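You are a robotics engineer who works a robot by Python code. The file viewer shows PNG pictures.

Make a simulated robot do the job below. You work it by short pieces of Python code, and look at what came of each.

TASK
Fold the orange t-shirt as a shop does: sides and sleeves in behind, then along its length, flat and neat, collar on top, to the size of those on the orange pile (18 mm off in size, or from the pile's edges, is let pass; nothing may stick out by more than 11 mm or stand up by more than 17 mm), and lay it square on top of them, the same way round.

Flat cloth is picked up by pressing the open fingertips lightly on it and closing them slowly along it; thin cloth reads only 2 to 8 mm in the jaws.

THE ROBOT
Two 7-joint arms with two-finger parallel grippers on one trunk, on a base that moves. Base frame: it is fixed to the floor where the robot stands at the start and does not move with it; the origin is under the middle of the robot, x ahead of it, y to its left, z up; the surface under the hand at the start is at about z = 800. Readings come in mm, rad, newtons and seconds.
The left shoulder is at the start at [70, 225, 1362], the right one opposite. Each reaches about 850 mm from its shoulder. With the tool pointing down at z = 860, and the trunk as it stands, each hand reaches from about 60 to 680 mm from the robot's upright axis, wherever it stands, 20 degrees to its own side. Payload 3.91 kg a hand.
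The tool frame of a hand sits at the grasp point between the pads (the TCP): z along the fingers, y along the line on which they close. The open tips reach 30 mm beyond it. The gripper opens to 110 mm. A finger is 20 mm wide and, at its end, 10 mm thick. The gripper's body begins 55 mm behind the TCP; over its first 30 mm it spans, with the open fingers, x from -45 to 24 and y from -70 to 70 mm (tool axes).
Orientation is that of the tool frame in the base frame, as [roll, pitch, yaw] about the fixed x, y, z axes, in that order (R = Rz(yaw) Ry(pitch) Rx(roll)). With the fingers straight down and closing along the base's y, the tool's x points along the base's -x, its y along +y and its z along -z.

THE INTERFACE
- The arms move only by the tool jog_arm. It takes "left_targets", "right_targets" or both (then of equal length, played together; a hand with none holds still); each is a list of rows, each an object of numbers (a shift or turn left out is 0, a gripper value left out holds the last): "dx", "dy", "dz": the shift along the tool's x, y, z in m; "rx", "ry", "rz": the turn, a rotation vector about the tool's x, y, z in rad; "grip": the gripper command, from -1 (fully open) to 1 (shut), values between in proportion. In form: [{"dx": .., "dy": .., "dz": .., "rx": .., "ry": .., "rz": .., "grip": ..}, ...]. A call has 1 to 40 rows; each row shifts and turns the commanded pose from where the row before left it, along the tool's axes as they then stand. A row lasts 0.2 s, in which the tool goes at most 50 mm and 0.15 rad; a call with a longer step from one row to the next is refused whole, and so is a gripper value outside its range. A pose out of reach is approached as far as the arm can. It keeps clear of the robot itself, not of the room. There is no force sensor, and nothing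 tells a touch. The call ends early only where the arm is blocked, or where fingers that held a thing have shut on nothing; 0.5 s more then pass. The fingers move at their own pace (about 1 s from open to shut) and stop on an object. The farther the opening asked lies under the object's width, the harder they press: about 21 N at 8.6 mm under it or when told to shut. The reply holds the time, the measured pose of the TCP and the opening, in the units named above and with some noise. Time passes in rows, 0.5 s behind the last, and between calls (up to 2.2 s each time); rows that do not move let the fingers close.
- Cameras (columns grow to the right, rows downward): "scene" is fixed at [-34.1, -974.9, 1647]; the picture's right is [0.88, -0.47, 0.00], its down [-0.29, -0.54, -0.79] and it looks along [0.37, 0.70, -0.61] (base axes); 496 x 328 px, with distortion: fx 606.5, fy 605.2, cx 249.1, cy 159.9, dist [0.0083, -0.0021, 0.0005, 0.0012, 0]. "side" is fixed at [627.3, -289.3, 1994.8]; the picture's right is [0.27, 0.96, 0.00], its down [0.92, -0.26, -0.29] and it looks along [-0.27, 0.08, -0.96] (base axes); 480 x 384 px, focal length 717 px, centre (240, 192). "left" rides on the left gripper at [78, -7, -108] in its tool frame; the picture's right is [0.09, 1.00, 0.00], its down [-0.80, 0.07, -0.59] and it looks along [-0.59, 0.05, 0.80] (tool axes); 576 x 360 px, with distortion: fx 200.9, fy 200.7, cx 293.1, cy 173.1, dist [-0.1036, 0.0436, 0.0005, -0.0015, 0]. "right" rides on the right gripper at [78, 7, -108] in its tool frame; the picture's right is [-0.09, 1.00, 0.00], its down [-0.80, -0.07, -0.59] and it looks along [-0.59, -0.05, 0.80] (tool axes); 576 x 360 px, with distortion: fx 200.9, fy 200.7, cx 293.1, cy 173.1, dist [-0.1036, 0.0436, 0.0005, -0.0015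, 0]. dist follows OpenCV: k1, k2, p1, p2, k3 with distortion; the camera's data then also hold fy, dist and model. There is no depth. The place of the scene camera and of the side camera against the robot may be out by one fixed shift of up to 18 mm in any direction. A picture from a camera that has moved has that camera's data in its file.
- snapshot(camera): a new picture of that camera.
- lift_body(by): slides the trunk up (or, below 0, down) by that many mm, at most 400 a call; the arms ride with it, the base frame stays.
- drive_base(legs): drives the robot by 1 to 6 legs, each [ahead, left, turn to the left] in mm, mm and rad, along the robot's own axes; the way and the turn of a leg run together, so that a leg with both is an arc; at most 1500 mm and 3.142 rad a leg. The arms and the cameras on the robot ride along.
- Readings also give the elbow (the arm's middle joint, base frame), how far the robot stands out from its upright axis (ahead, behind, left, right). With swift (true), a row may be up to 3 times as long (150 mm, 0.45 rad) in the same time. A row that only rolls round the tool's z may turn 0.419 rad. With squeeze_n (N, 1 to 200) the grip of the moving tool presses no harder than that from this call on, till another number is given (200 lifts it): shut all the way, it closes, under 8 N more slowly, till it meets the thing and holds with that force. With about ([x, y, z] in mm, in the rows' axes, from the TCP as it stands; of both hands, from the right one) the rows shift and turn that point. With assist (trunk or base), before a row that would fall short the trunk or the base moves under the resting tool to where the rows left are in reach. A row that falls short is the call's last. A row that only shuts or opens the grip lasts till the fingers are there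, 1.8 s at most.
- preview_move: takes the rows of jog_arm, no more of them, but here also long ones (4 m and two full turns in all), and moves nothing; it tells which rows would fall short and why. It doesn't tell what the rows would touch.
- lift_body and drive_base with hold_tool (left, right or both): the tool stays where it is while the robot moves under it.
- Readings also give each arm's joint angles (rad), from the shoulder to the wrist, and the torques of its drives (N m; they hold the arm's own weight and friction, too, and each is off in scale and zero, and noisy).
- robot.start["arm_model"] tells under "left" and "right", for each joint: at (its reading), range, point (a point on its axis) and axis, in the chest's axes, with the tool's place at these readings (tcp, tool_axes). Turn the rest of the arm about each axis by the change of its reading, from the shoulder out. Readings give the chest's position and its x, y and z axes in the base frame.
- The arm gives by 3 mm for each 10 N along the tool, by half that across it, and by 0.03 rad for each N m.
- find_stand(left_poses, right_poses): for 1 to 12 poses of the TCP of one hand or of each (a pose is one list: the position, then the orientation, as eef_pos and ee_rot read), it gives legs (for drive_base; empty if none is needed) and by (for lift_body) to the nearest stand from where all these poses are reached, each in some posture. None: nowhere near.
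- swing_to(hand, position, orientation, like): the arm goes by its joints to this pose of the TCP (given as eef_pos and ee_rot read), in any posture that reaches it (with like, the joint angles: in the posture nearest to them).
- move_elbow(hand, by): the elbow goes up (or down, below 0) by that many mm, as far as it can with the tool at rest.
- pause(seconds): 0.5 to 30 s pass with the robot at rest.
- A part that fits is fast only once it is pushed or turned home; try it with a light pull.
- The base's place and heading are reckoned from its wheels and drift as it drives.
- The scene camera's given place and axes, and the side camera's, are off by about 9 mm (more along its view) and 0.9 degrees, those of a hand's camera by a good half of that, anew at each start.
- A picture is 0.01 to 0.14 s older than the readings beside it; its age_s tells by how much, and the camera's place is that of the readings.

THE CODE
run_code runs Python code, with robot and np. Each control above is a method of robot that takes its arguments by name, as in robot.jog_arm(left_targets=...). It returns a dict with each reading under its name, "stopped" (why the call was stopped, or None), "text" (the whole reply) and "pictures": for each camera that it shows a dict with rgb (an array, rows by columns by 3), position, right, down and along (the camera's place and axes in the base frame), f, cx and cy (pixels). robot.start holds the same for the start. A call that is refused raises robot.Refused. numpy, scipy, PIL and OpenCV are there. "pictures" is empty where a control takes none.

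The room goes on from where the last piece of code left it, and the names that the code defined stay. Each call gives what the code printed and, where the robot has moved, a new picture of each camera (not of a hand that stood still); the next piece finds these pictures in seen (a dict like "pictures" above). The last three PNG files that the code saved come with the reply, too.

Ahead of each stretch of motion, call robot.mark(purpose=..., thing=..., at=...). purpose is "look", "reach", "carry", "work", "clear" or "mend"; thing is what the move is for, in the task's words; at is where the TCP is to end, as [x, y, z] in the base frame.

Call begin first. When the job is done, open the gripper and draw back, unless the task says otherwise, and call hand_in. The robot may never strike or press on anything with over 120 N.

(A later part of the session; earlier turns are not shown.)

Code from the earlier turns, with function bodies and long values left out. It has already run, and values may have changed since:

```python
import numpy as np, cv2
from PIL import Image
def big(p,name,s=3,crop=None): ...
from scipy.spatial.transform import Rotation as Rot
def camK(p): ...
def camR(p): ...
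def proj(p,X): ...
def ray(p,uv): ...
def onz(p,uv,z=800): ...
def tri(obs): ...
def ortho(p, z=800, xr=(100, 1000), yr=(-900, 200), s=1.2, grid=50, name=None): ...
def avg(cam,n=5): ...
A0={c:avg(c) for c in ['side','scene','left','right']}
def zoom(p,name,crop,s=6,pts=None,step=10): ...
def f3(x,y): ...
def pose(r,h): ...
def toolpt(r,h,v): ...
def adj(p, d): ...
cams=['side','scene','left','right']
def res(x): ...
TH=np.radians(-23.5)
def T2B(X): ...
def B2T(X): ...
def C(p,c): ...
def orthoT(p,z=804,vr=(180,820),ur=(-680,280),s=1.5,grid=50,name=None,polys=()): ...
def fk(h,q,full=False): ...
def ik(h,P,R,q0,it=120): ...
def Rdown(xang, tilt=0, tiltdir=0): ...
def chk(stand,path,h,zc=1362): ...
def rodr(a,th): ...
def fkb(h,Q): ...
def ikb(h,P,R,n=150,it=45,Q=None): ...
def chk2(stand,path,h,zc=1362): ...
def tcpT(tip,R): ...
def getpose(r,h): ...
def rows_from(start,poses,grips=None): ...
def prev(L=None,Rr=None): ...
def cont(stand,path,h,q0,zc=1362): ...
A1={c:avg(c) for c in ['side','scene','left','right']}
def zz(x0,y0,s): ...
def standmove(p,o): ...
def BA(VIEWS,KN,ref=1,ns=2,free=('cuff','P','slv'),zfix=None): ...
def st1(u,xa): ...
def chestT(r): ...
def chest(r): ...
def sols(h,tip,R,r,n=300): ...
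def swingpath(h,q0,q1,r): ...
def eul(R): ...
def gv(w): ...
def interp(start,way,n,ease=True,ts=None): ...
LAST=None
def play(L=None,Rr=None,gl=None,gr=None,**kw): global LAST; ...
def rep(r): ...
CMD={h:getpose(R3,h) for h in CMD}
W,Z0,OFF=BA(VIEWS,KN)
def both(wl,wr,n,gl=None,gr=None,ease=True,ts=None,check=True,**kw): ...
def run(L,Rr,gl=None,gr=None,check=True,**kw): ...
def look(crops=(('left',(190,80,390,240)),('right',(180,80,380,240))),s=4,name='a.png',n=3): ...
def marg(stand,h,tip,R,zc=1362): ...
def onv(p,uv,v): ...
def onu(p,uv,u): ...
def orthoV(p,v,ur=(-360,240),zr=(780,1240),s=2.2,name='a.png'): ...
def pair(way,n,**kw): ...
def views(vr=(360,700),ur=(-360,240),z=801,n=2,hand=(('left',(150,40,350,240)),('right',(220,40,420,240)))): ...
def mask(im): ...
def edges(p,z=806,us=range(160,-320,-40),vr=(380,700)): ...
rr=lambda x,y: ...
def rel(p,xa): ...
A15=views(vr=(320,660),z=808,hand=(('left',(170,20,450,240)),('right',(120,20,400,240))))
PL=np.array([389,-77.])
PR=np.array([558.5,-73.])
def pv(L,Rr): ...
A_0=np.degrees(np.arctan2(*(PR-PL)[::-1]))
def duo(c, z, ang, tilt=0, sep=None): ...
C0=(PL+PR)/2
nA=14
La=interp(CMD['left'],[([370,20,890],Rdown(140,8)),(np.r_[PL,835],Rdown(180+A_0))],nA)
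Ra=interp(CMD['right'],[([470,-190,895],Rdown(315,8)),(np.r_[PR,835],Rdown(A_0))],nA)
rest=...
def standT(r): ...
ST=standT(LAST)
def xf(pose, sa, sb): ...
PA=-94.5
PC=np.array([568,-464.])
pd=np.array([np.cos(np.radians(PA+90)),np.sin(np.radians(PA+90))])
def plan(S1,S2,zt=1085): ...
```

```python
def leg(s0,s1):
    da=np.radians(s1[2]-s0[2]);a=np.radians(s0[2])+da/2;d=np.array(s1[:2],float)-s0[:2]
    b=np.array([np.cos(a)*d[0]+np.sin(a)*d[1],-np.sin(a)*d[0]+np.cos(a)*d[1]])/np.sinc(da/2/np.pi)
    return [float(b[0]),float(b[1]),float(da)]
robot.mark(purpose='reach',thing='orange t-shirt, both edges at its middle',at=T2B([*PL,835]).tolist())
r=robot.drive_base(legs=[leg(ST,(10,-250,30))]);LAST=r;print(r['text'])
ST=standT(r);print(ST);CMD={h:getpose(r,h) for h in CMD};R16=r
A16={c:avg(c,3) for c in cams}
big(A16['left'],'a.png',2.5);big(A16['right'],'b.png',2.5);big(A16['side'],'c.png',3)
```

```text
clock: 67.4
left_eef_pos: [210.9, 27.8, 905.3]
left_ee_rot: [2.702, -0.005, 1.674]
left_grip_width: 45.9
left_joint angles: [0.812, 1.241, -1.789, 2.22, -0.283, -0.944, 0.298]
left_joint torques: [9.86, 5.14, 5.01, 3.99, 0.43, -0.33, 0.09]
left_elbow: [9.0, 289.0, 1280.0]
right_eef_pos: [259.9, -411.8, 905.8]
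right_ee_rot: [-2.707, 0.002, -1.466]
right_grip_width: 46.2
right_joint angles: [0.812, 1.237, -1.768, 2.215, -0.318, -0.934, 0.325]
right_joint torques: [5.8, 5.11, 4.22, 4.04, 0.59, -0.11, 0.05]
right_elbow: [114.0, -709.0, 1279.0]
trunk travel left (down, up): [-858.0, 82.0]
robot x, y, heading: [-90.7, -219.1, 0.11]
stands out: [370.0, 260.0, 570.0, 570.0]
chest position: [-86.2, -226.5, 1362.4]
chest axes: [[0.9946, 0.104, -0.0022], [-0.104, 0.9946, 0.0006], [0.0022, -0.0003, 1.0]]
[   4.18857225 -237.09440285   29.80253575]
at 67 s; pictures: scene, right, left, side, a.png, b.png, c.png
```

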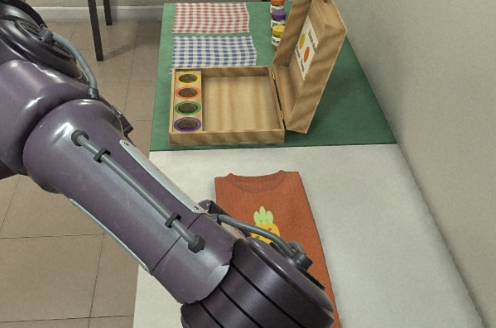

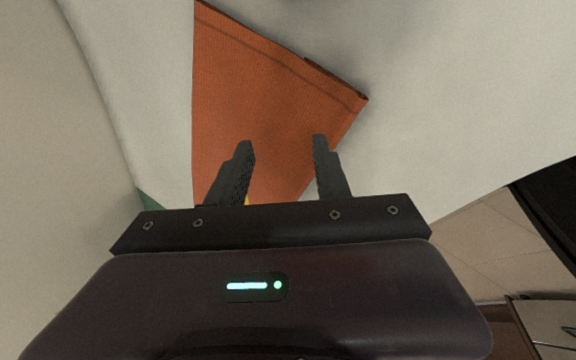

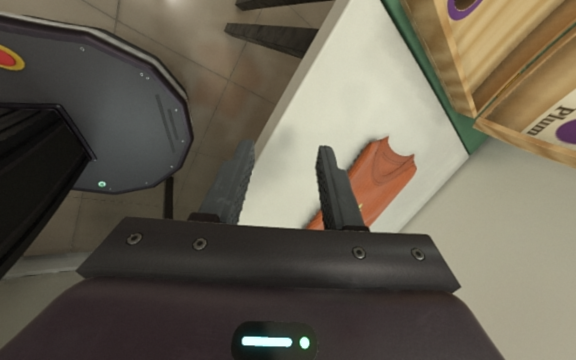

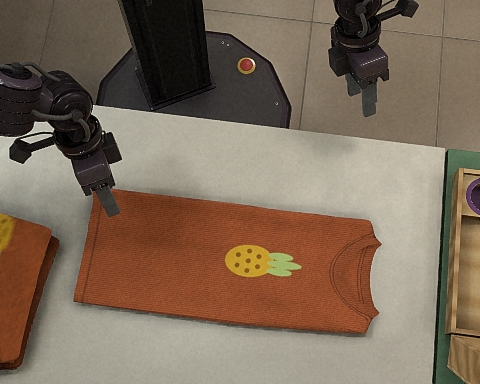

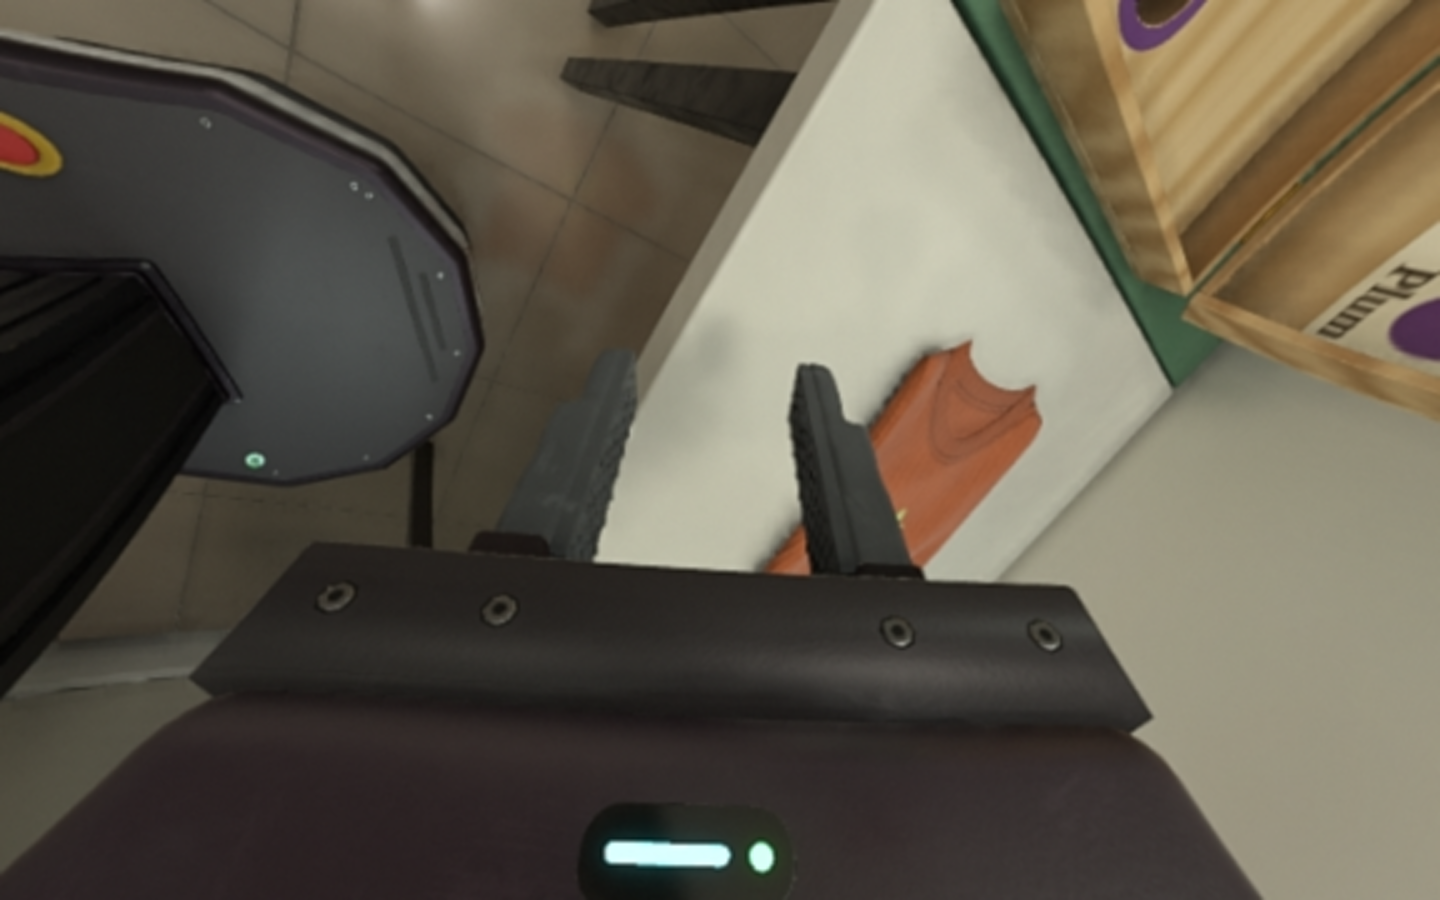

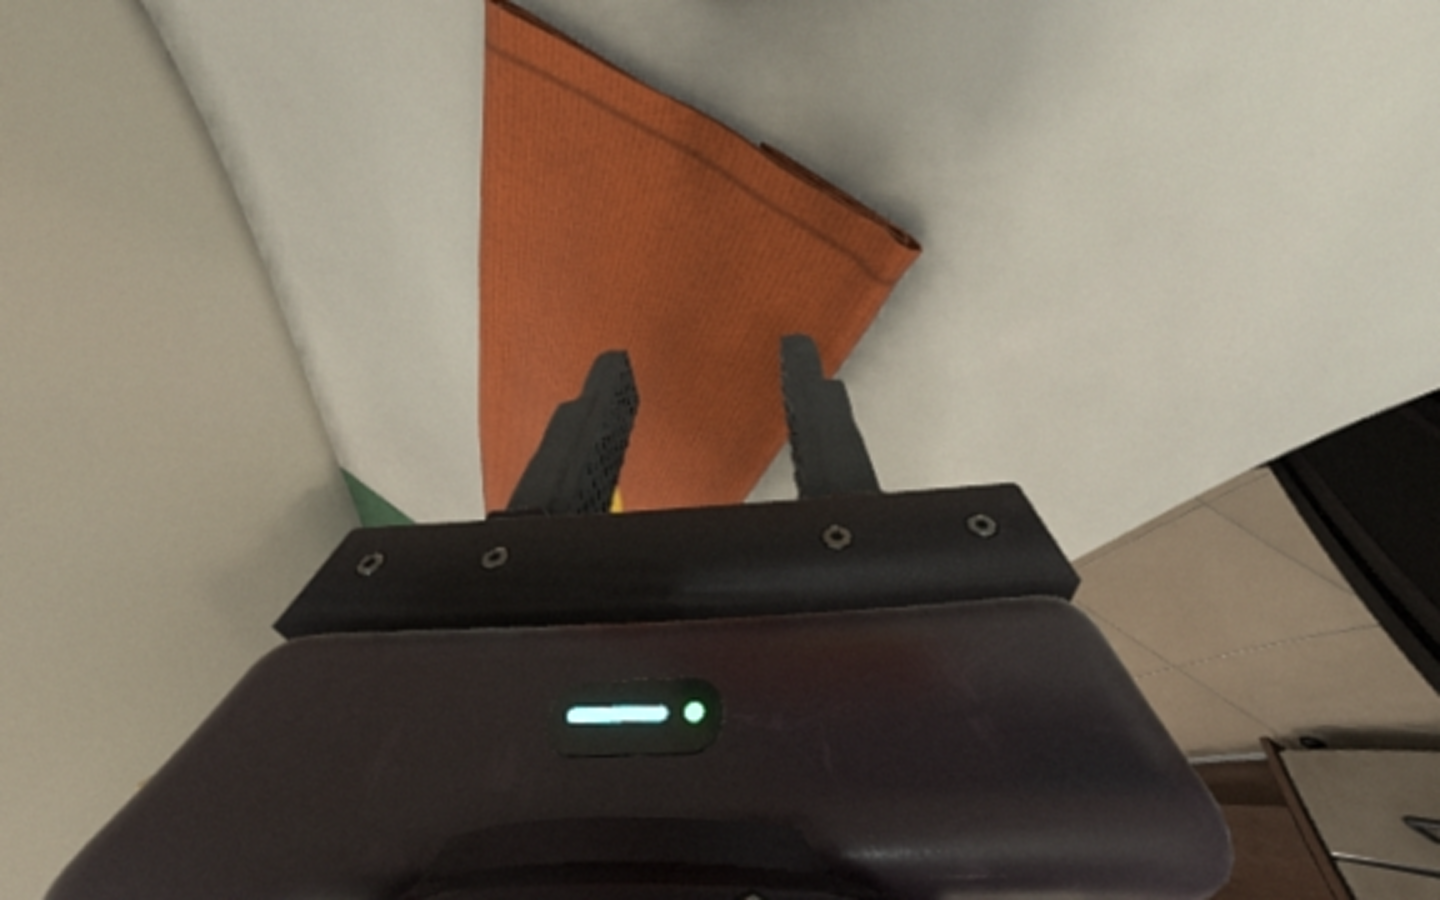

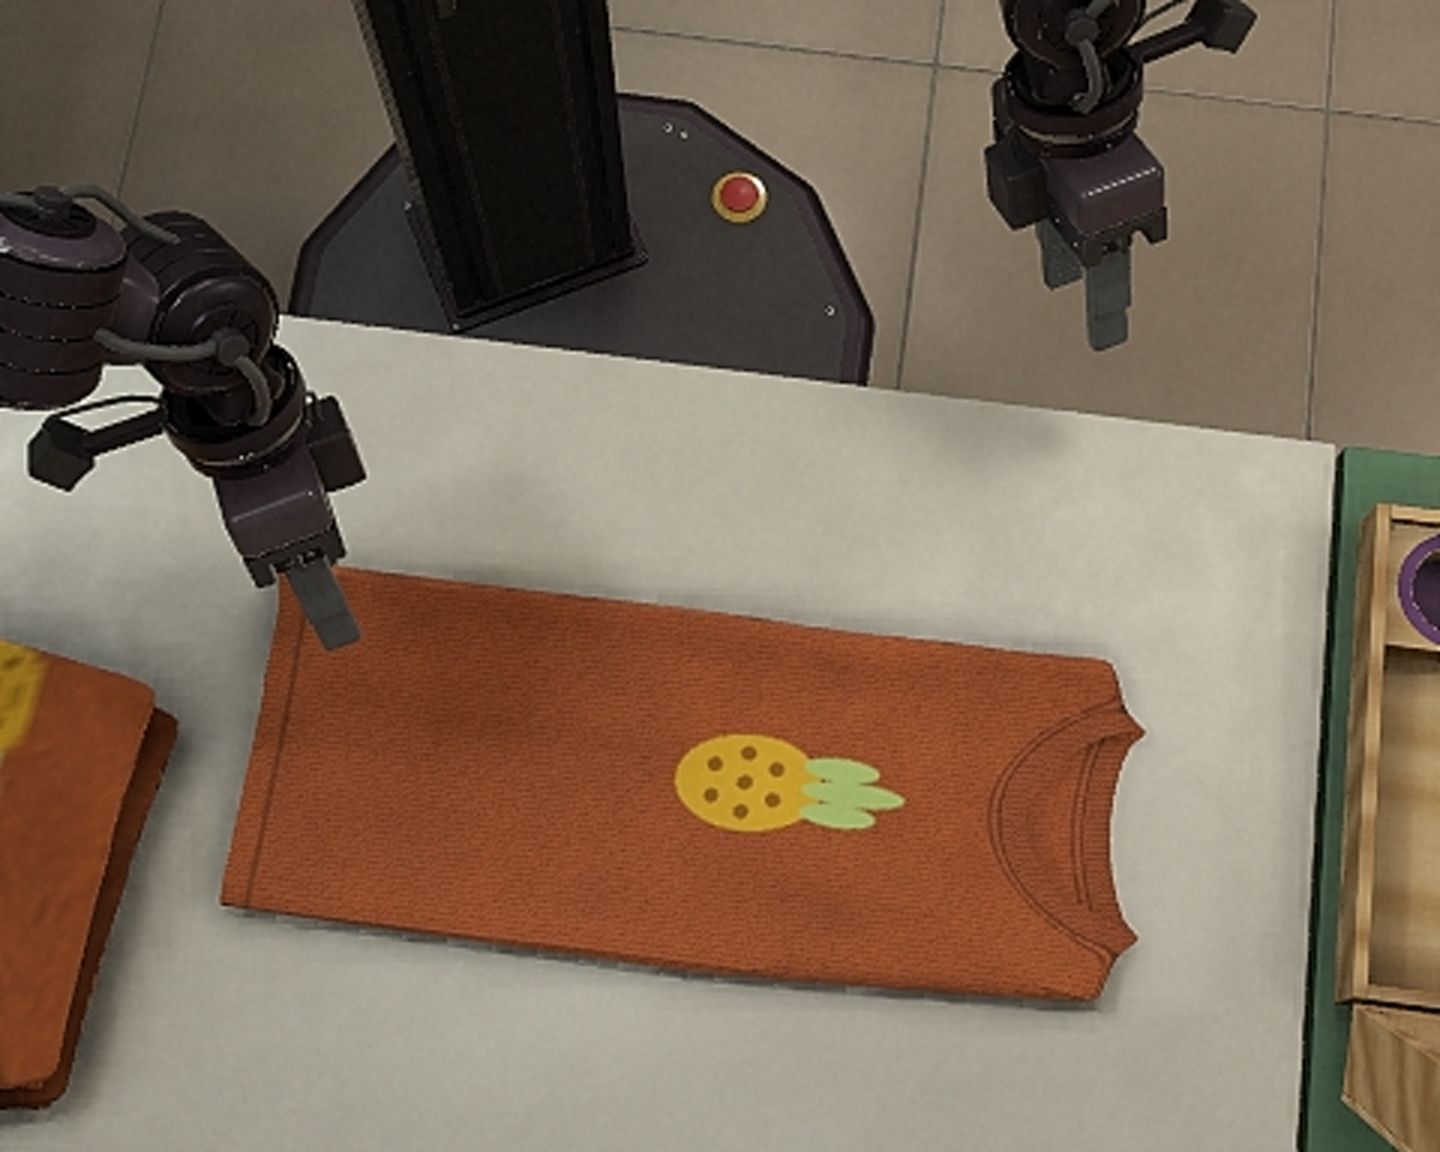

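```python
f25=zz(0,0,2.5);pL=C(A16['left'],'left');pR=C(A16['right'],'right')
print('left leg foot',B2T(onz(pL,[f25(561,77),f25(571,58),f25(590,10)],0)).round())
for v in (260,280,300): print('right leg',v,onv(pL,[f25(414,450),f25(433,450),f25(411,540),f25(432,540)],v).round().tolist())
for z in (150,200,250):
    P=B2T(onz(pL,[f25(*q) for q in [(225,80),(385,150),(465,250),(483,345),(455,420),(388,467),(288,484)]],z))
    print(z,np.linalg.norm(P[:,:2]-ST[:2],axis=1).round(),np.degrees(np.arctan2(P[:,1]-ST[1],P[:,0]-ST[0])).round()-30)
f3s=zz(0,0,3);pS=C(A16['side'],'side')
q15l=lambda x,y: np.array([170+(x+.5)/2.857-.5,20+(y+.5)/2.857-.5]);q15r=lambda x,y: np.array([120+(x-800+.5)/2.857-.5,20+(y+.5)/2.857-.5])
for nm,s_,o15,o16 in (('colN',f3s(1146,733),('left',q15l(414,161)),('left',f25(971,340))),('colF',f3s(1139,938),('left',q15l(633,154)),('left',f25(1036,385))),
   ('hemF',f3s(221,904),('right',q15r(945,237)),('right',f25(486,1))),('hemN',np.array([94.3,187.3]),('right',q15r(1281,238)),('right',f25(921,250)))):
    X,e=tri([(pS,s_),(C(A15[o15[0]],o15[0]),o15[1])]);Y=onz(C(A16[o16[0]],o16[0]),o16[1],X[2])[0]
    print(nm,B2T(X).round(1),e,'now',B2T(Y-X).round(1))
for h,px,y in (('left',f3s(1107,349),1),('right',f3s(341,646),-1)):
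    P=toolpt(R16,h,[0,y*27,30]);print(h,B2T(P).round(1),B2T(P-onz(pS,px,P[2])[0]).round(1))
```

```text
left leg foot [[260. 211.   0.]
 [263. 244.   0.]
 [261. 317.   0.]]
right leg 260 [[260.0, -554.0, 20.0], [260.0, -415.0, 200.0], [260.0, -543.0, 291.0], [260.0, -418.0, 412.0]]
right leg 280 [[280.0, -647.0, -108.0], [280.0, -490.0, 96.0], [280.0, -635.0, 198.0], [280.0, -494.0, 336.0]]
right leg 300 [[300.0, -740.0, -235.0], [300.0, -565.0, -9.0], [300.0, -727.0, 106.0], [300.0, -569.0, 259.0]]
150 [244. 255. 258. 279. 315. 339. 348.] [  76.   43.    8.  -26.  -56.  -83. -108.]
200 [250. 264. 262. 271. 292. 304. 306.] [  74.   43.   11.  -21.  -52.  -79. -106.]
250 [257. 273. 267. 265. 272. 271. 264.] [  71.   43.   14.  -16.  -46.  -75. -104.]
colN [408.8 180.1 802.1] [array([-0.3, -0.2]), array([ 0.3, -0.5])] now [-0.3 -0.6  0. ]
colF [522.8 185.6 802.1] [array([-0.4, -0.1]), array([ 0.3, -0.5])] now [ 1.8 -0.8  0. ]
hemF [ 573.1 -310.1  811.9] [array([ 0.5, -0.1]), array([-0.4, -0.5])] now [-1.7  1.7  0. ]
hemN [ 377.7 -313.8  808. ] [array([ 0.5, -0.2]), array([-0.6, -0.7])] now [-0.4  2.9  0. ]
left [214.7 127.9 889.6] [-4.8  0.9  0. ]
right [ 434.8 -255.7  890. ] [-4.6  0.1  0. ]
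at 67 s; pictures: none, as the robot has not moved
```

```python
PL=np.array([388,-74.]);PR=np.array([557.5,-70.3]);C0=(PL+PR)/2;SEP=np.linalg.norm(PR-PL);A_0=np.degrees(np.arctan2(*(PR-PL)[::-1]))
n=13
La=interp(CMD['left'],[([300,10,885],Rdown(152,8)),(np.r_[PL+[-8,8],845],Rdown(178)),(np.r_[PL,814],Rdown(180+A_0))],n)
Ra=interp(CMD['right'],[([495,-160,885],Rdown(332,8)),(np.r_[PR+[-5,-8],845],Rdown(358)),(np.r_[PR,814],Rdown(A_0))],n)
S2=np.array([-5,-350,-10.])
def restplan(S1,S2,zt=1090):
    up=[duo(C0,z,A_0) for z in (804,870,940,1000,1060)]
    mid=[xf(p,S2,S1) for p in duo(PC+pd*20,zt,PA,20)]
    cm=(mid[0][0]+mid[1][0])[:2]/2;am=PA+S1[2]-S2[2]
    up+=[duo(C0+(cm-C0)*t,1060+(zt-1060)*t,A_0+(am-A_0)*t,20*t) for t in (.33,.66,1)]
    dn=[duo(PC+pd*a,z,PA,t) for a,z,t in ((90,zt,28),(160,zt-5,35),(140,1030,35),(100,1000,35),(20,940,37),(-50,880,40),(-110,845,44))]
    return [a for a,b in up]+[xf(a,S2,S1) for a,b in dn],[b for a,b in up]+[xf(b,S2,S1) for a,b in dn]
a,b=restplan(ST,S2);t=robot.preview_move(left_targets=rows_from(CMD['left'],La+a),right_targets=rows_from(CMD['right'],Ra+b))['text'];print(t)
if 'every row' in t:
    robot.mark(purpose='reach',thing='orange t-shirt, both edges at its middle',at=T2B([*PL,835]).tolist())
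    r=run(La,Ra,[44]*n,[44]*n)
    A17={c:avg(c,3) for c in cams}
    Image.fromarray(np.hstack([orthoT(C(A17[c],c),z=806,vr=(340,620),ur=(-230,80),s=2.5,grid=20) for c in ('left','right')])).save('a.png')
```

```text
every row is in reach
left [388.  -74.4 813.5] err [ 0.  -0.4 -0.5] [ 0.1 -0.1 -0.1] w 42.9 tq [22.03, -3.95, 5.9, 2.86, 0.04, -0.25, -0.01]
right [558.2 -69.9 814.1] err [0.7 0.4 0.1] [-0.  -0.1  0.1] w 43.3 tq [17.3, -0.29, 4.46, -0.2, 0.15, -0.09, 0.1]
at 71 s; pictures: scene, right, left, side, a.png
```

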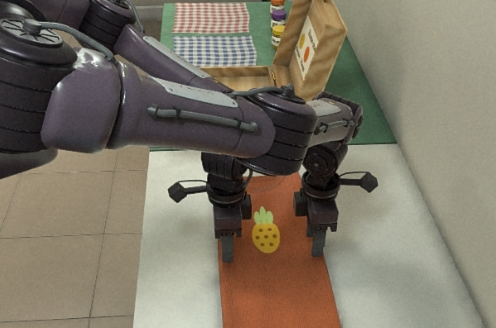

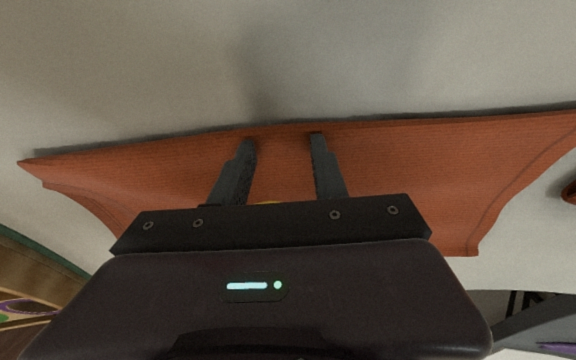

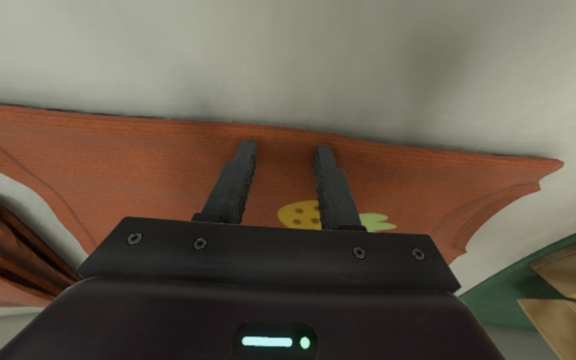

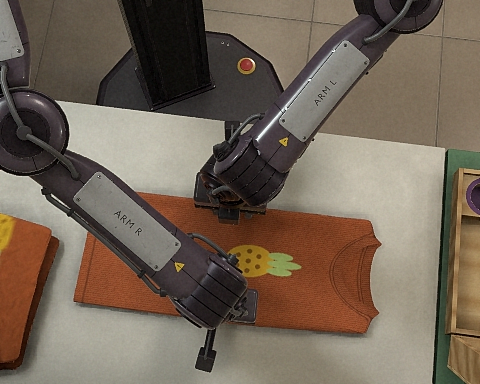

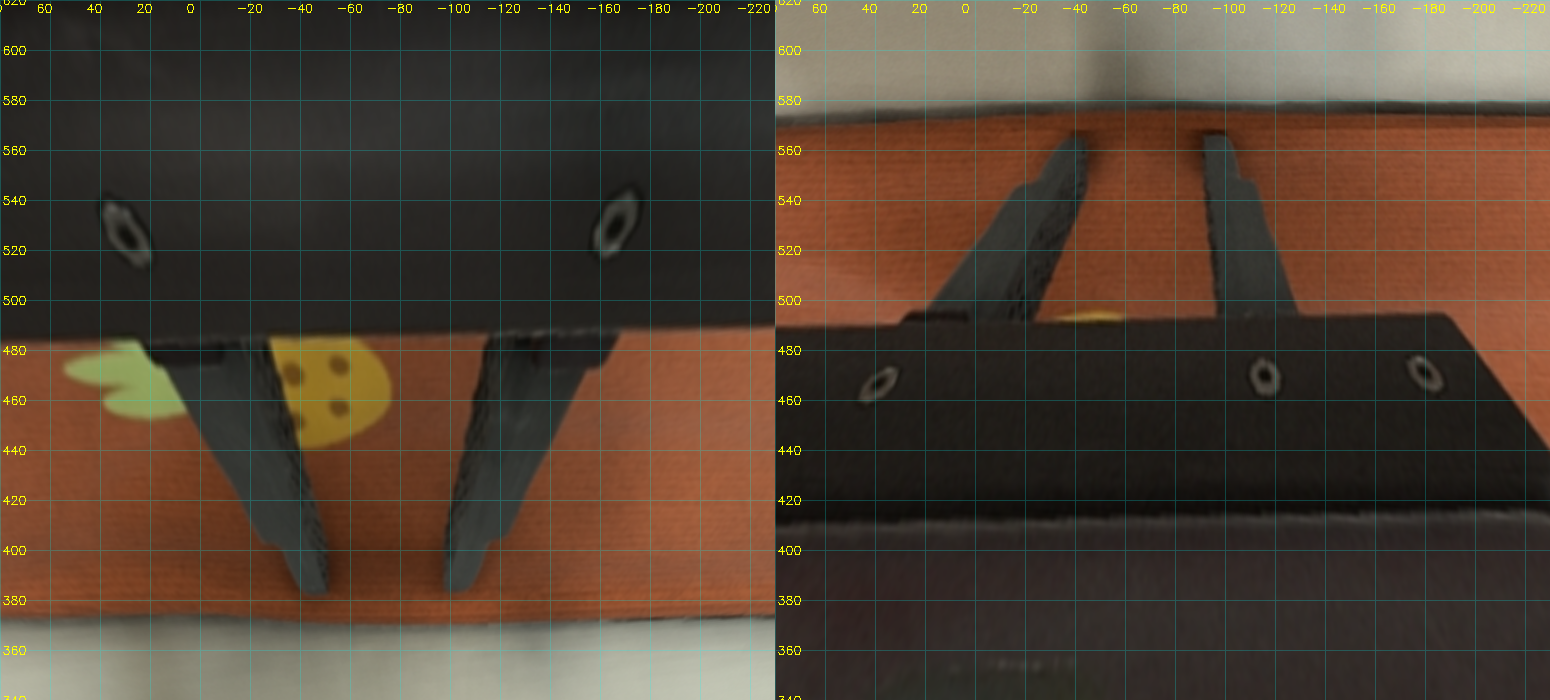

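```python
zs=[810,807,804.5,802.5]
r=run([duo(C0,z,A_0)[0] for z in zs],[duo(C0,z,A_0)[1] for z in zs])
```

```text
left [388.2 -74.  803.8] err [ 0.2 -0.   1.3] [ 0.1 -0.2 -0.1] w 42.9 tq [19.95, -4.1, 4.97, 2.01, -0.03, -0.13, 0.07]
right [558.2 -69.4 804.6] err [0.7 0.9 2.1] [-0.  -0.1  0.1] w 43.3 tq [14.54, -0.14, 3.28, 0.24, 0.25, 0.03, 0.09]
at 72 s; pictures: scene, right, left, side
```

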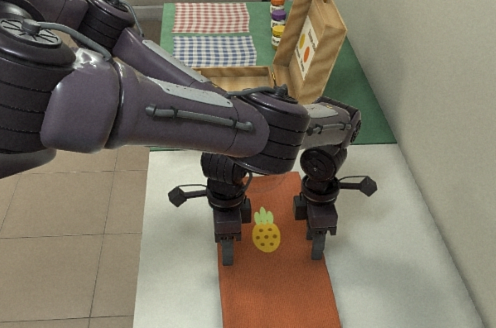

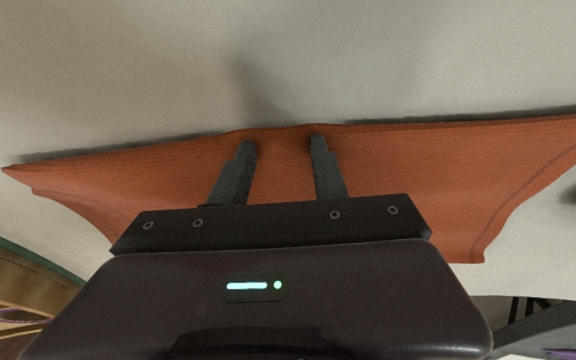

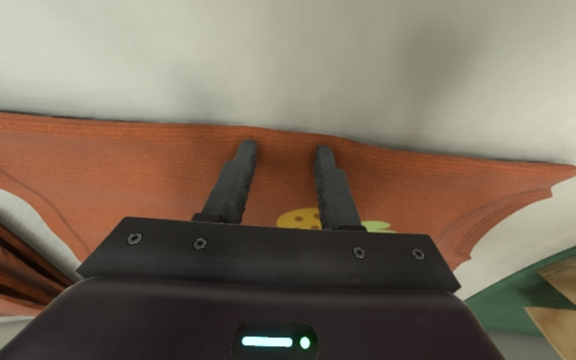

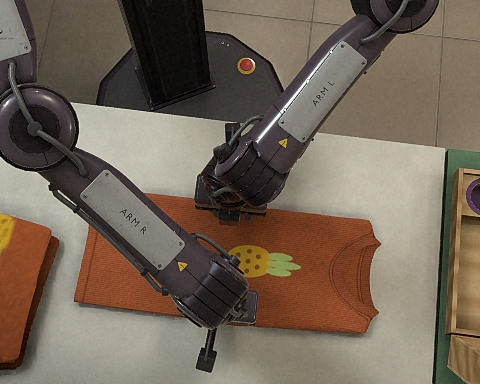

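```python
robot.mark(purpose='work',thing='orange t-shirt: pinch the cross fold line',at=T2B([*PL,833]).tolist())
g=[39,35,31,27,23,19,15,8,0]
zl=np.linspace(802.45,802.2,len(g));zr=np.linspace(802.6,802.9,len(g))
r=run([duo(C0,z,A_0)[0] for z in zl]+[duo(C0,zl[-1],A_0)[0]],[duo(C0,z,A_0)[1] for z in zr]+[duo(C0,zr[-1],A_0)[1]],g+[0],g+[0],check=False);print(r['clock'])
A18=views(vr=(320,660),z=808,hand=(('left',(200,90,370,240)),('right',(200,80,370,230))))
```

```text
left [388.5 -74.  804.1] err [ 0.5 -0.   1.9] [ 0.2 -0.4  0.2] w 7.8 tq [19.51, -3.56, 4.92, 2.47, -0.26, 0.0, 0.12]
right [558.3 -69.2 804.9] err [0.8 1.1 2. ] [-0.   0.2  0.1] w 5.9 tq [15.37, -0.68, 3.25, -0.94, 0.44, -0.23, 0.09]
75.6
at 78 s; pictures: scene, right, left, side, a.png, b.png
```

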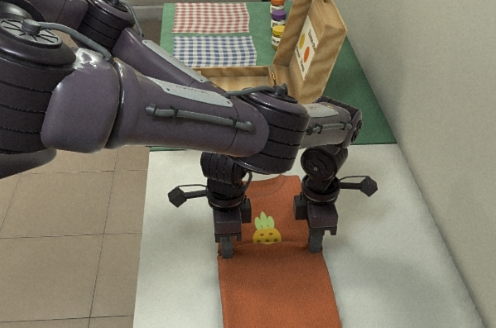

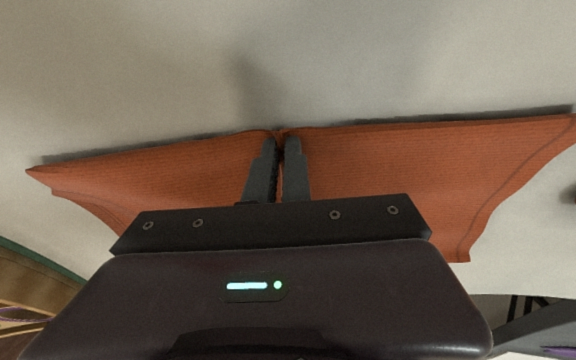

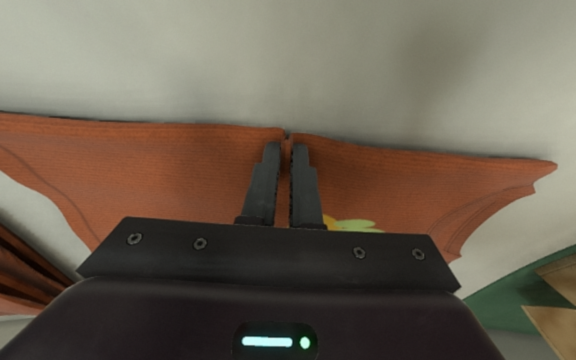

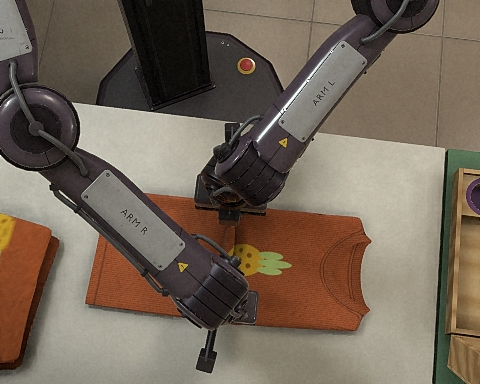

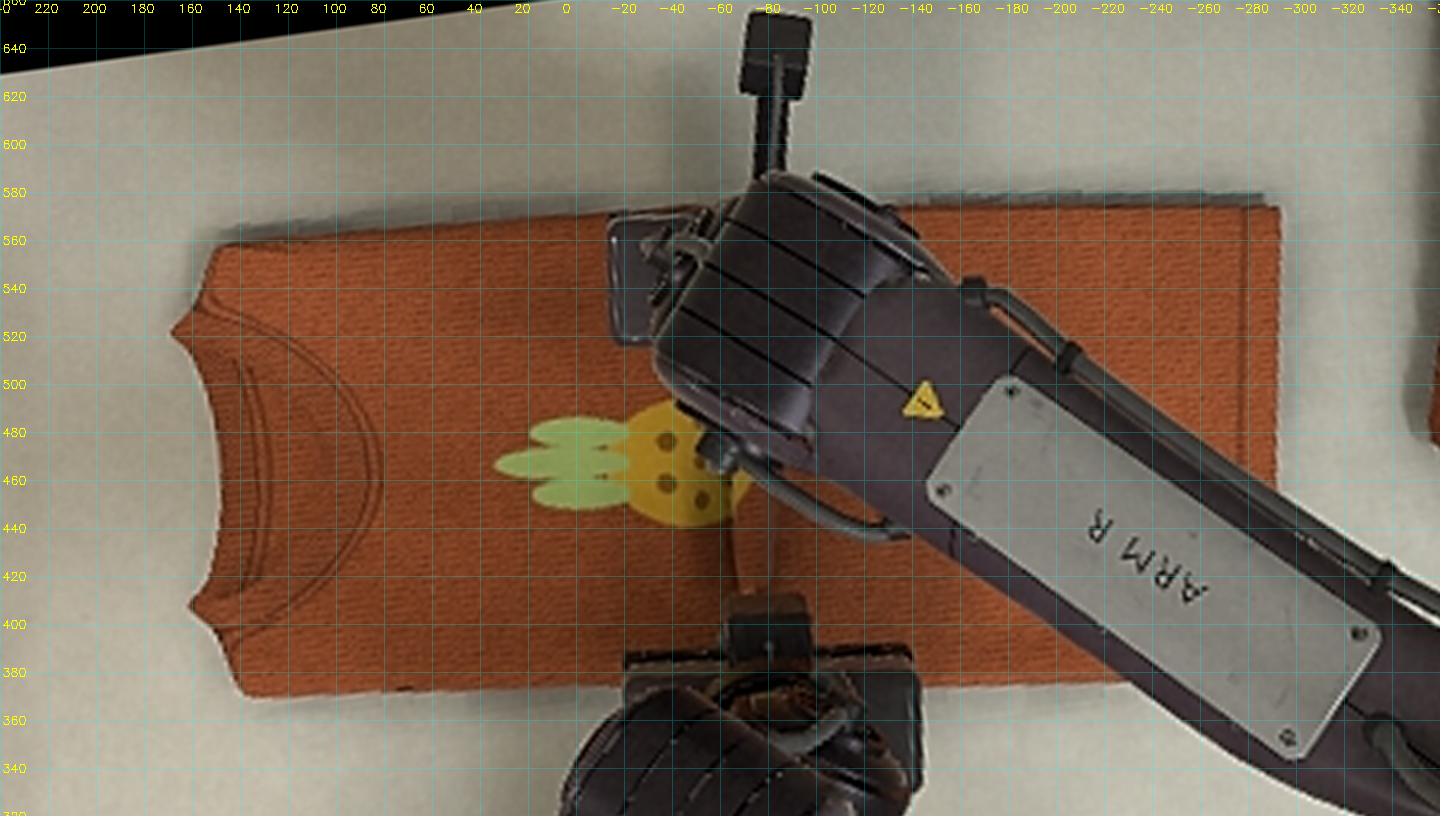

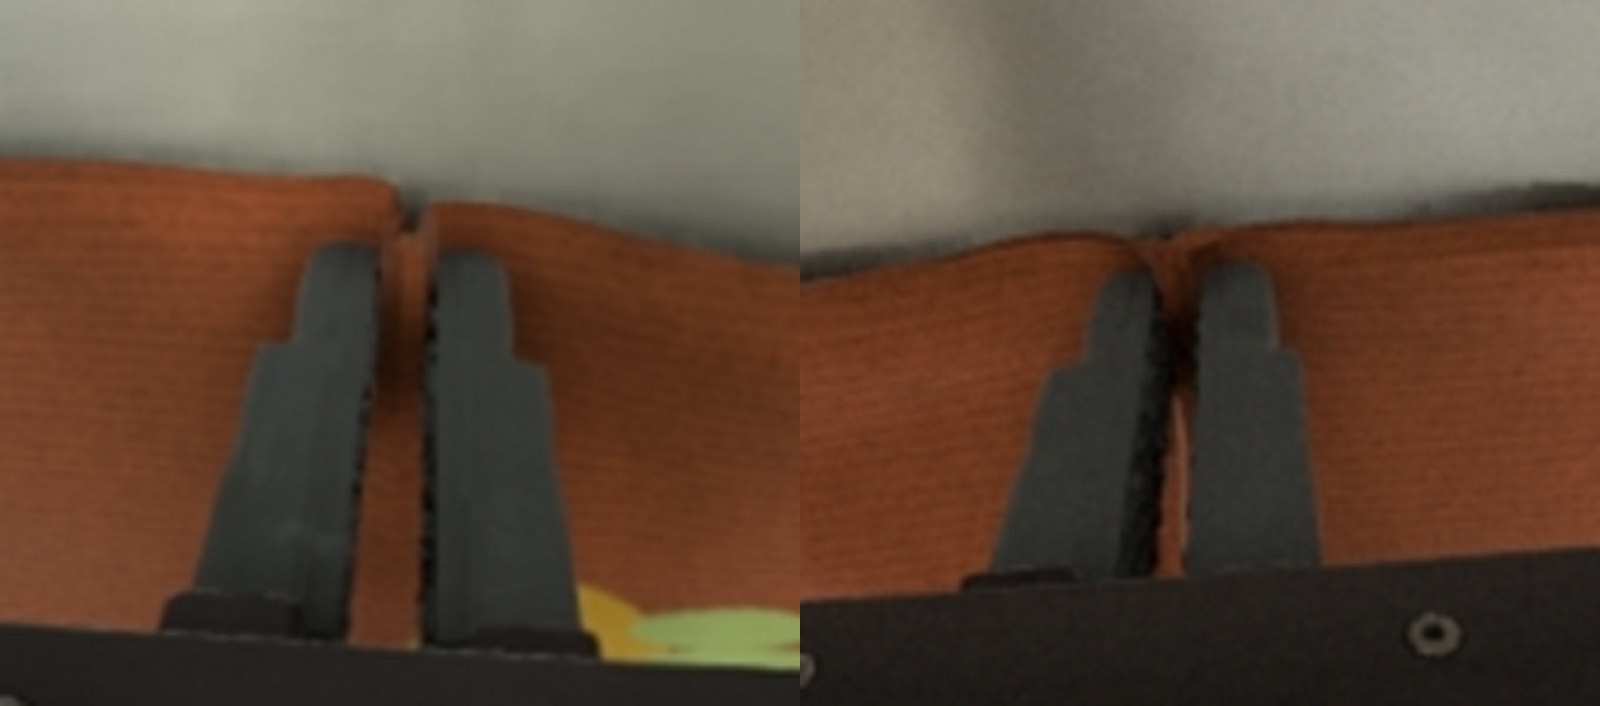

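```python
def duos(way,n,**kw):
    P=[duo(*w) for w in way];return both([a for a,b in P],[b for a,b in P],n,**kw)
SEP2=SEP+2
robot.mark(purpose='work',thing='orange t-shirt: fold along its length',at=T2B([*PL,1090]).tolist())
r=duos([(C0,830,A_0,0,SEP+1),(C0,940,A_0,0,SEP2),(C0,1062,A_0,0,SEP2)],20)
A19={c:avg(c,2) for c in cams}
Image.fromarray(np.hstack([cv2.resize(A19[c]['rgb'][20:240,180:400],None,fx=3.6,fy=3.6,interpolation=cv2.INTER_CUBIC) for c in ('left','right')])).save('a.png')
zoom(A19['scene'],'b.png',(180,90,380,300),5)
```

```text
left [ 387.1  -73.8 1062. ] err [0.1 0.3 0. ] [-0.   0.1  0. ] w 7.4 tq [23.64, 1.53, 7.06, -1.11, -0.23, 0.05, 0.15]
right [ 558.6  -70.8 1061.6] err [ 0.1 -0.5 -0.4] [-0.1 -0.   0.1] w 5.9 tq [17.99, 1.33, 6.76, -3.47, 0.04, -0.22, 0.09]
at 84 s; pictures: scene, right, left, side, a.png, b.png
```

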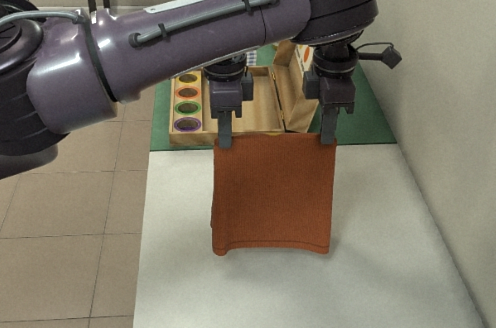

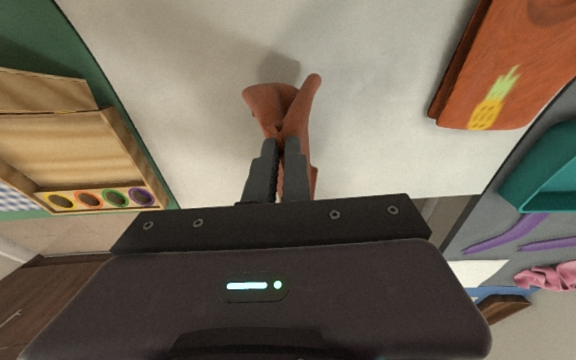

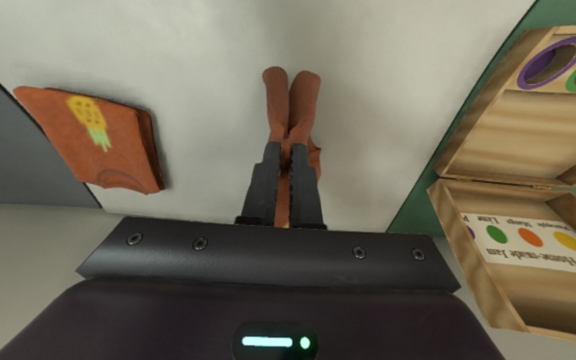

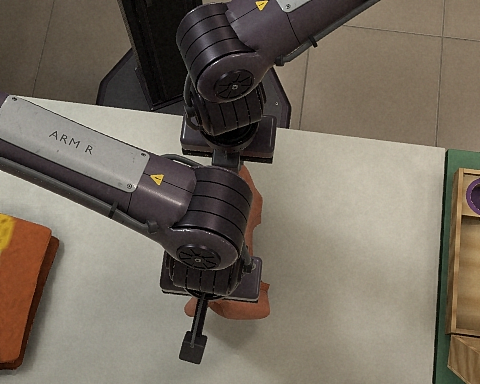

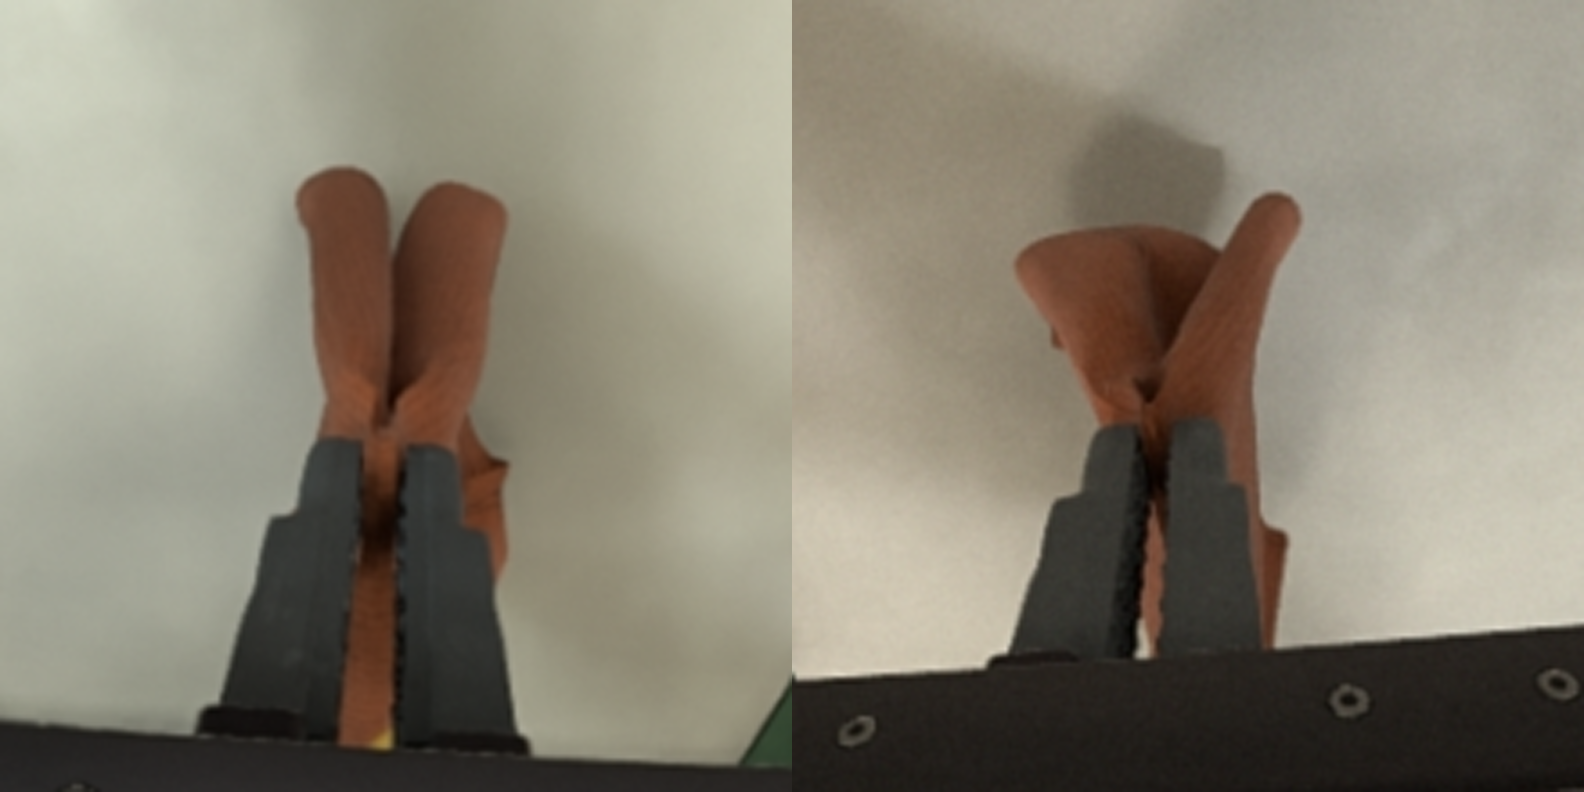

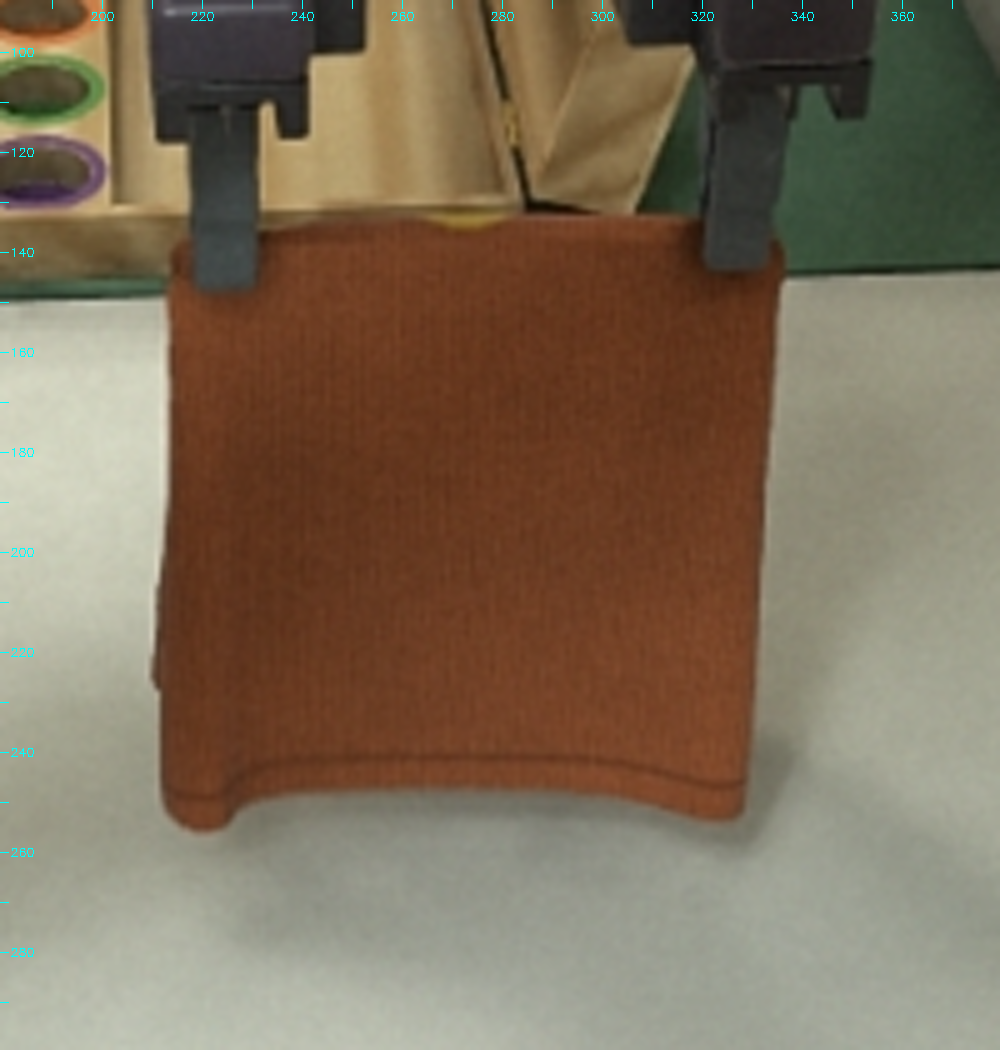

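```python
zt=1092
mid=[xf(p,S2,ST) for p in duo(PC+pd*10,zt,PA,20,SEP2)]
cm=(mid[0][0]+mid[1][0])[:2]/2;am=PA+ST[2]-S2[2];print(cm,am)
n=16;ss=np.arange(1,n+1)/n;ss=3*ss**2-2*ss**3
way=[duo(C0+(cm-C0)*t,1062+(zt-1062)*min(1,1.5*t),A_0+(am-A_0)*t,20*t,SEP2) for t in ss]
DN=((90,zt,28),(150,1075,33),(135,1050,35),(90,1030,37),(40,1003,40),(-10,965,44),(-55,920,49),(-88,878,54),(-109,848,58))
dn=[duo(PC+pd*a,z,PA,t,SEP2) for a,z,t in DN]
La=[a for a,b in way];Ra=[b for a,b in way]
t=robot.preview_move(left_targets=rows_from(CMD['left'],La+[xf(a,S2,ST) for a,b in dn]),right_targets=rows_from(CMD['right'],Ra+[xf(b,S2,ST) for a,b in dn]))['text'];print(t)
if 'every row' in t:
    robot.mark(purpose='carry',thing='folded orange t-shirt, to the orange pile',at=T2B(tcpT(*duo(PC+pd*10,zt,PA,20,SEP2)[0])).tolist())
    r=run(La,Ra)
    if r and not r['stopped']:
        r=robot.drive_base(legs=[leg(ST,S2)]);LAST=r;print(r['text']);R20=r
        S_old=ST;ST=standT(r);print(ST);CMD={h:getpose(r,h) for h in CMD}
```

```text
[525.53630014  47.90578314] -54.69746425356095
every row is in reach
left [ 475.9  118.3 1091.6] err [-0.1  0.4 -0.4] [-0.   0.1 -0.1] w 7.0 tq [26.57, 1.06, 6.11, -2.86, -0.04, -0.6, 0.03]
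right [ 575.2  -21.7 1092.2] err [0.1 0.3 0.2] [-0.2 -0.1 -0. ] w 5.5 tq [16.63, 0.89, 8.3, -2.88, 0.42, -0.38, 0.01]
clock: 89.7
left_eef_pos: [383.0, -570.1, 1119.4]
left_ee_rot: [2.794, 0.002, 1.084]
left_grip_width: 7.0
left_joint angles: [2.068, 0.274, -2.227, 1.635, -0.981, 0.096, 1.44]
left_joint torques: [26.28, -0.21, 6.7, -3.04, -0.16, -0.71, 0.11]
left_elbow: [296.0, -265.0, 1492.0]
right_eef_pos: [303.0, -722.0, 1120.0]
right_ee_rot: [-2.794, -0.005, -2.054]
right_grip_width: 5.5
right_joint angles: [1.765, 0.44, -1.812, 1.525, -1.229, -0.113, 0.981]
right_joint torques: [17.38, 1.26, 7.62, -3.13, 0.36, -0.55, 0.03]
right_elbow: [-41.0, -793.0, 1412.0]
trunk travel left (down, up): [-858.0, 82.0]
robot x, y, heading: [-143.4, -316.0, -0.583]
stands out: [630.0, 260.0, 370.0, 410.0]
chest position: [-135.7, -325.0, 1362.8]
chest axes: [[0.8323, -0.5544, -0.0053], [0.5544, 0.8323, -0.0015], [0.0053, -0.0018, 1.0]]
[  -5.50170889 -346.97159999   -9.90343946]
at 90 s; pictures: scene, right, left, side
```

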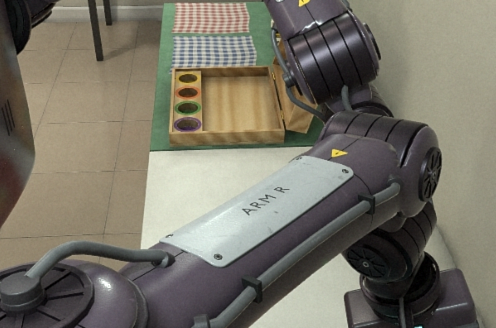

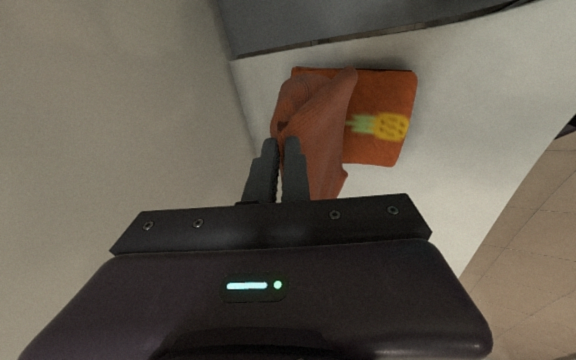

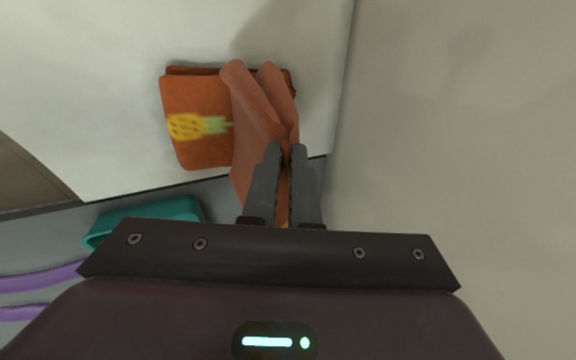

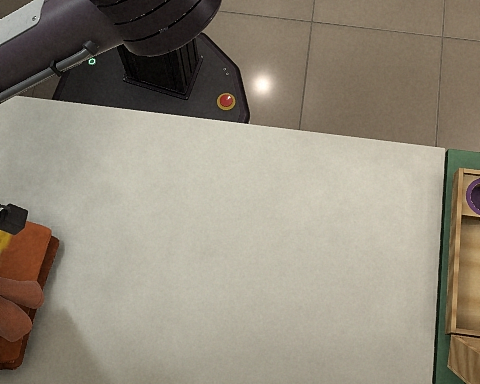

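```python
A20={c:avg(c,3) for c in ('left','right','side')}
p0=standmove(C(A0['right'],'right'),OFF[0])
ims=[orthoT(q,z=831,vr=(420,730),ur=(-600,-330),s=2.6,grid=20) for q in (p0,C(A1['right'],'right'),C(A20['left'],'left'),C(A20['right'],'right'))]
Image.fromarray(np.hstack(ims[:2])).save('a.png');Image.fromarray(np.hstack(ims[2:])).save('b.png')
```

```text
at 92 s; pictures: a.png, b.png
```

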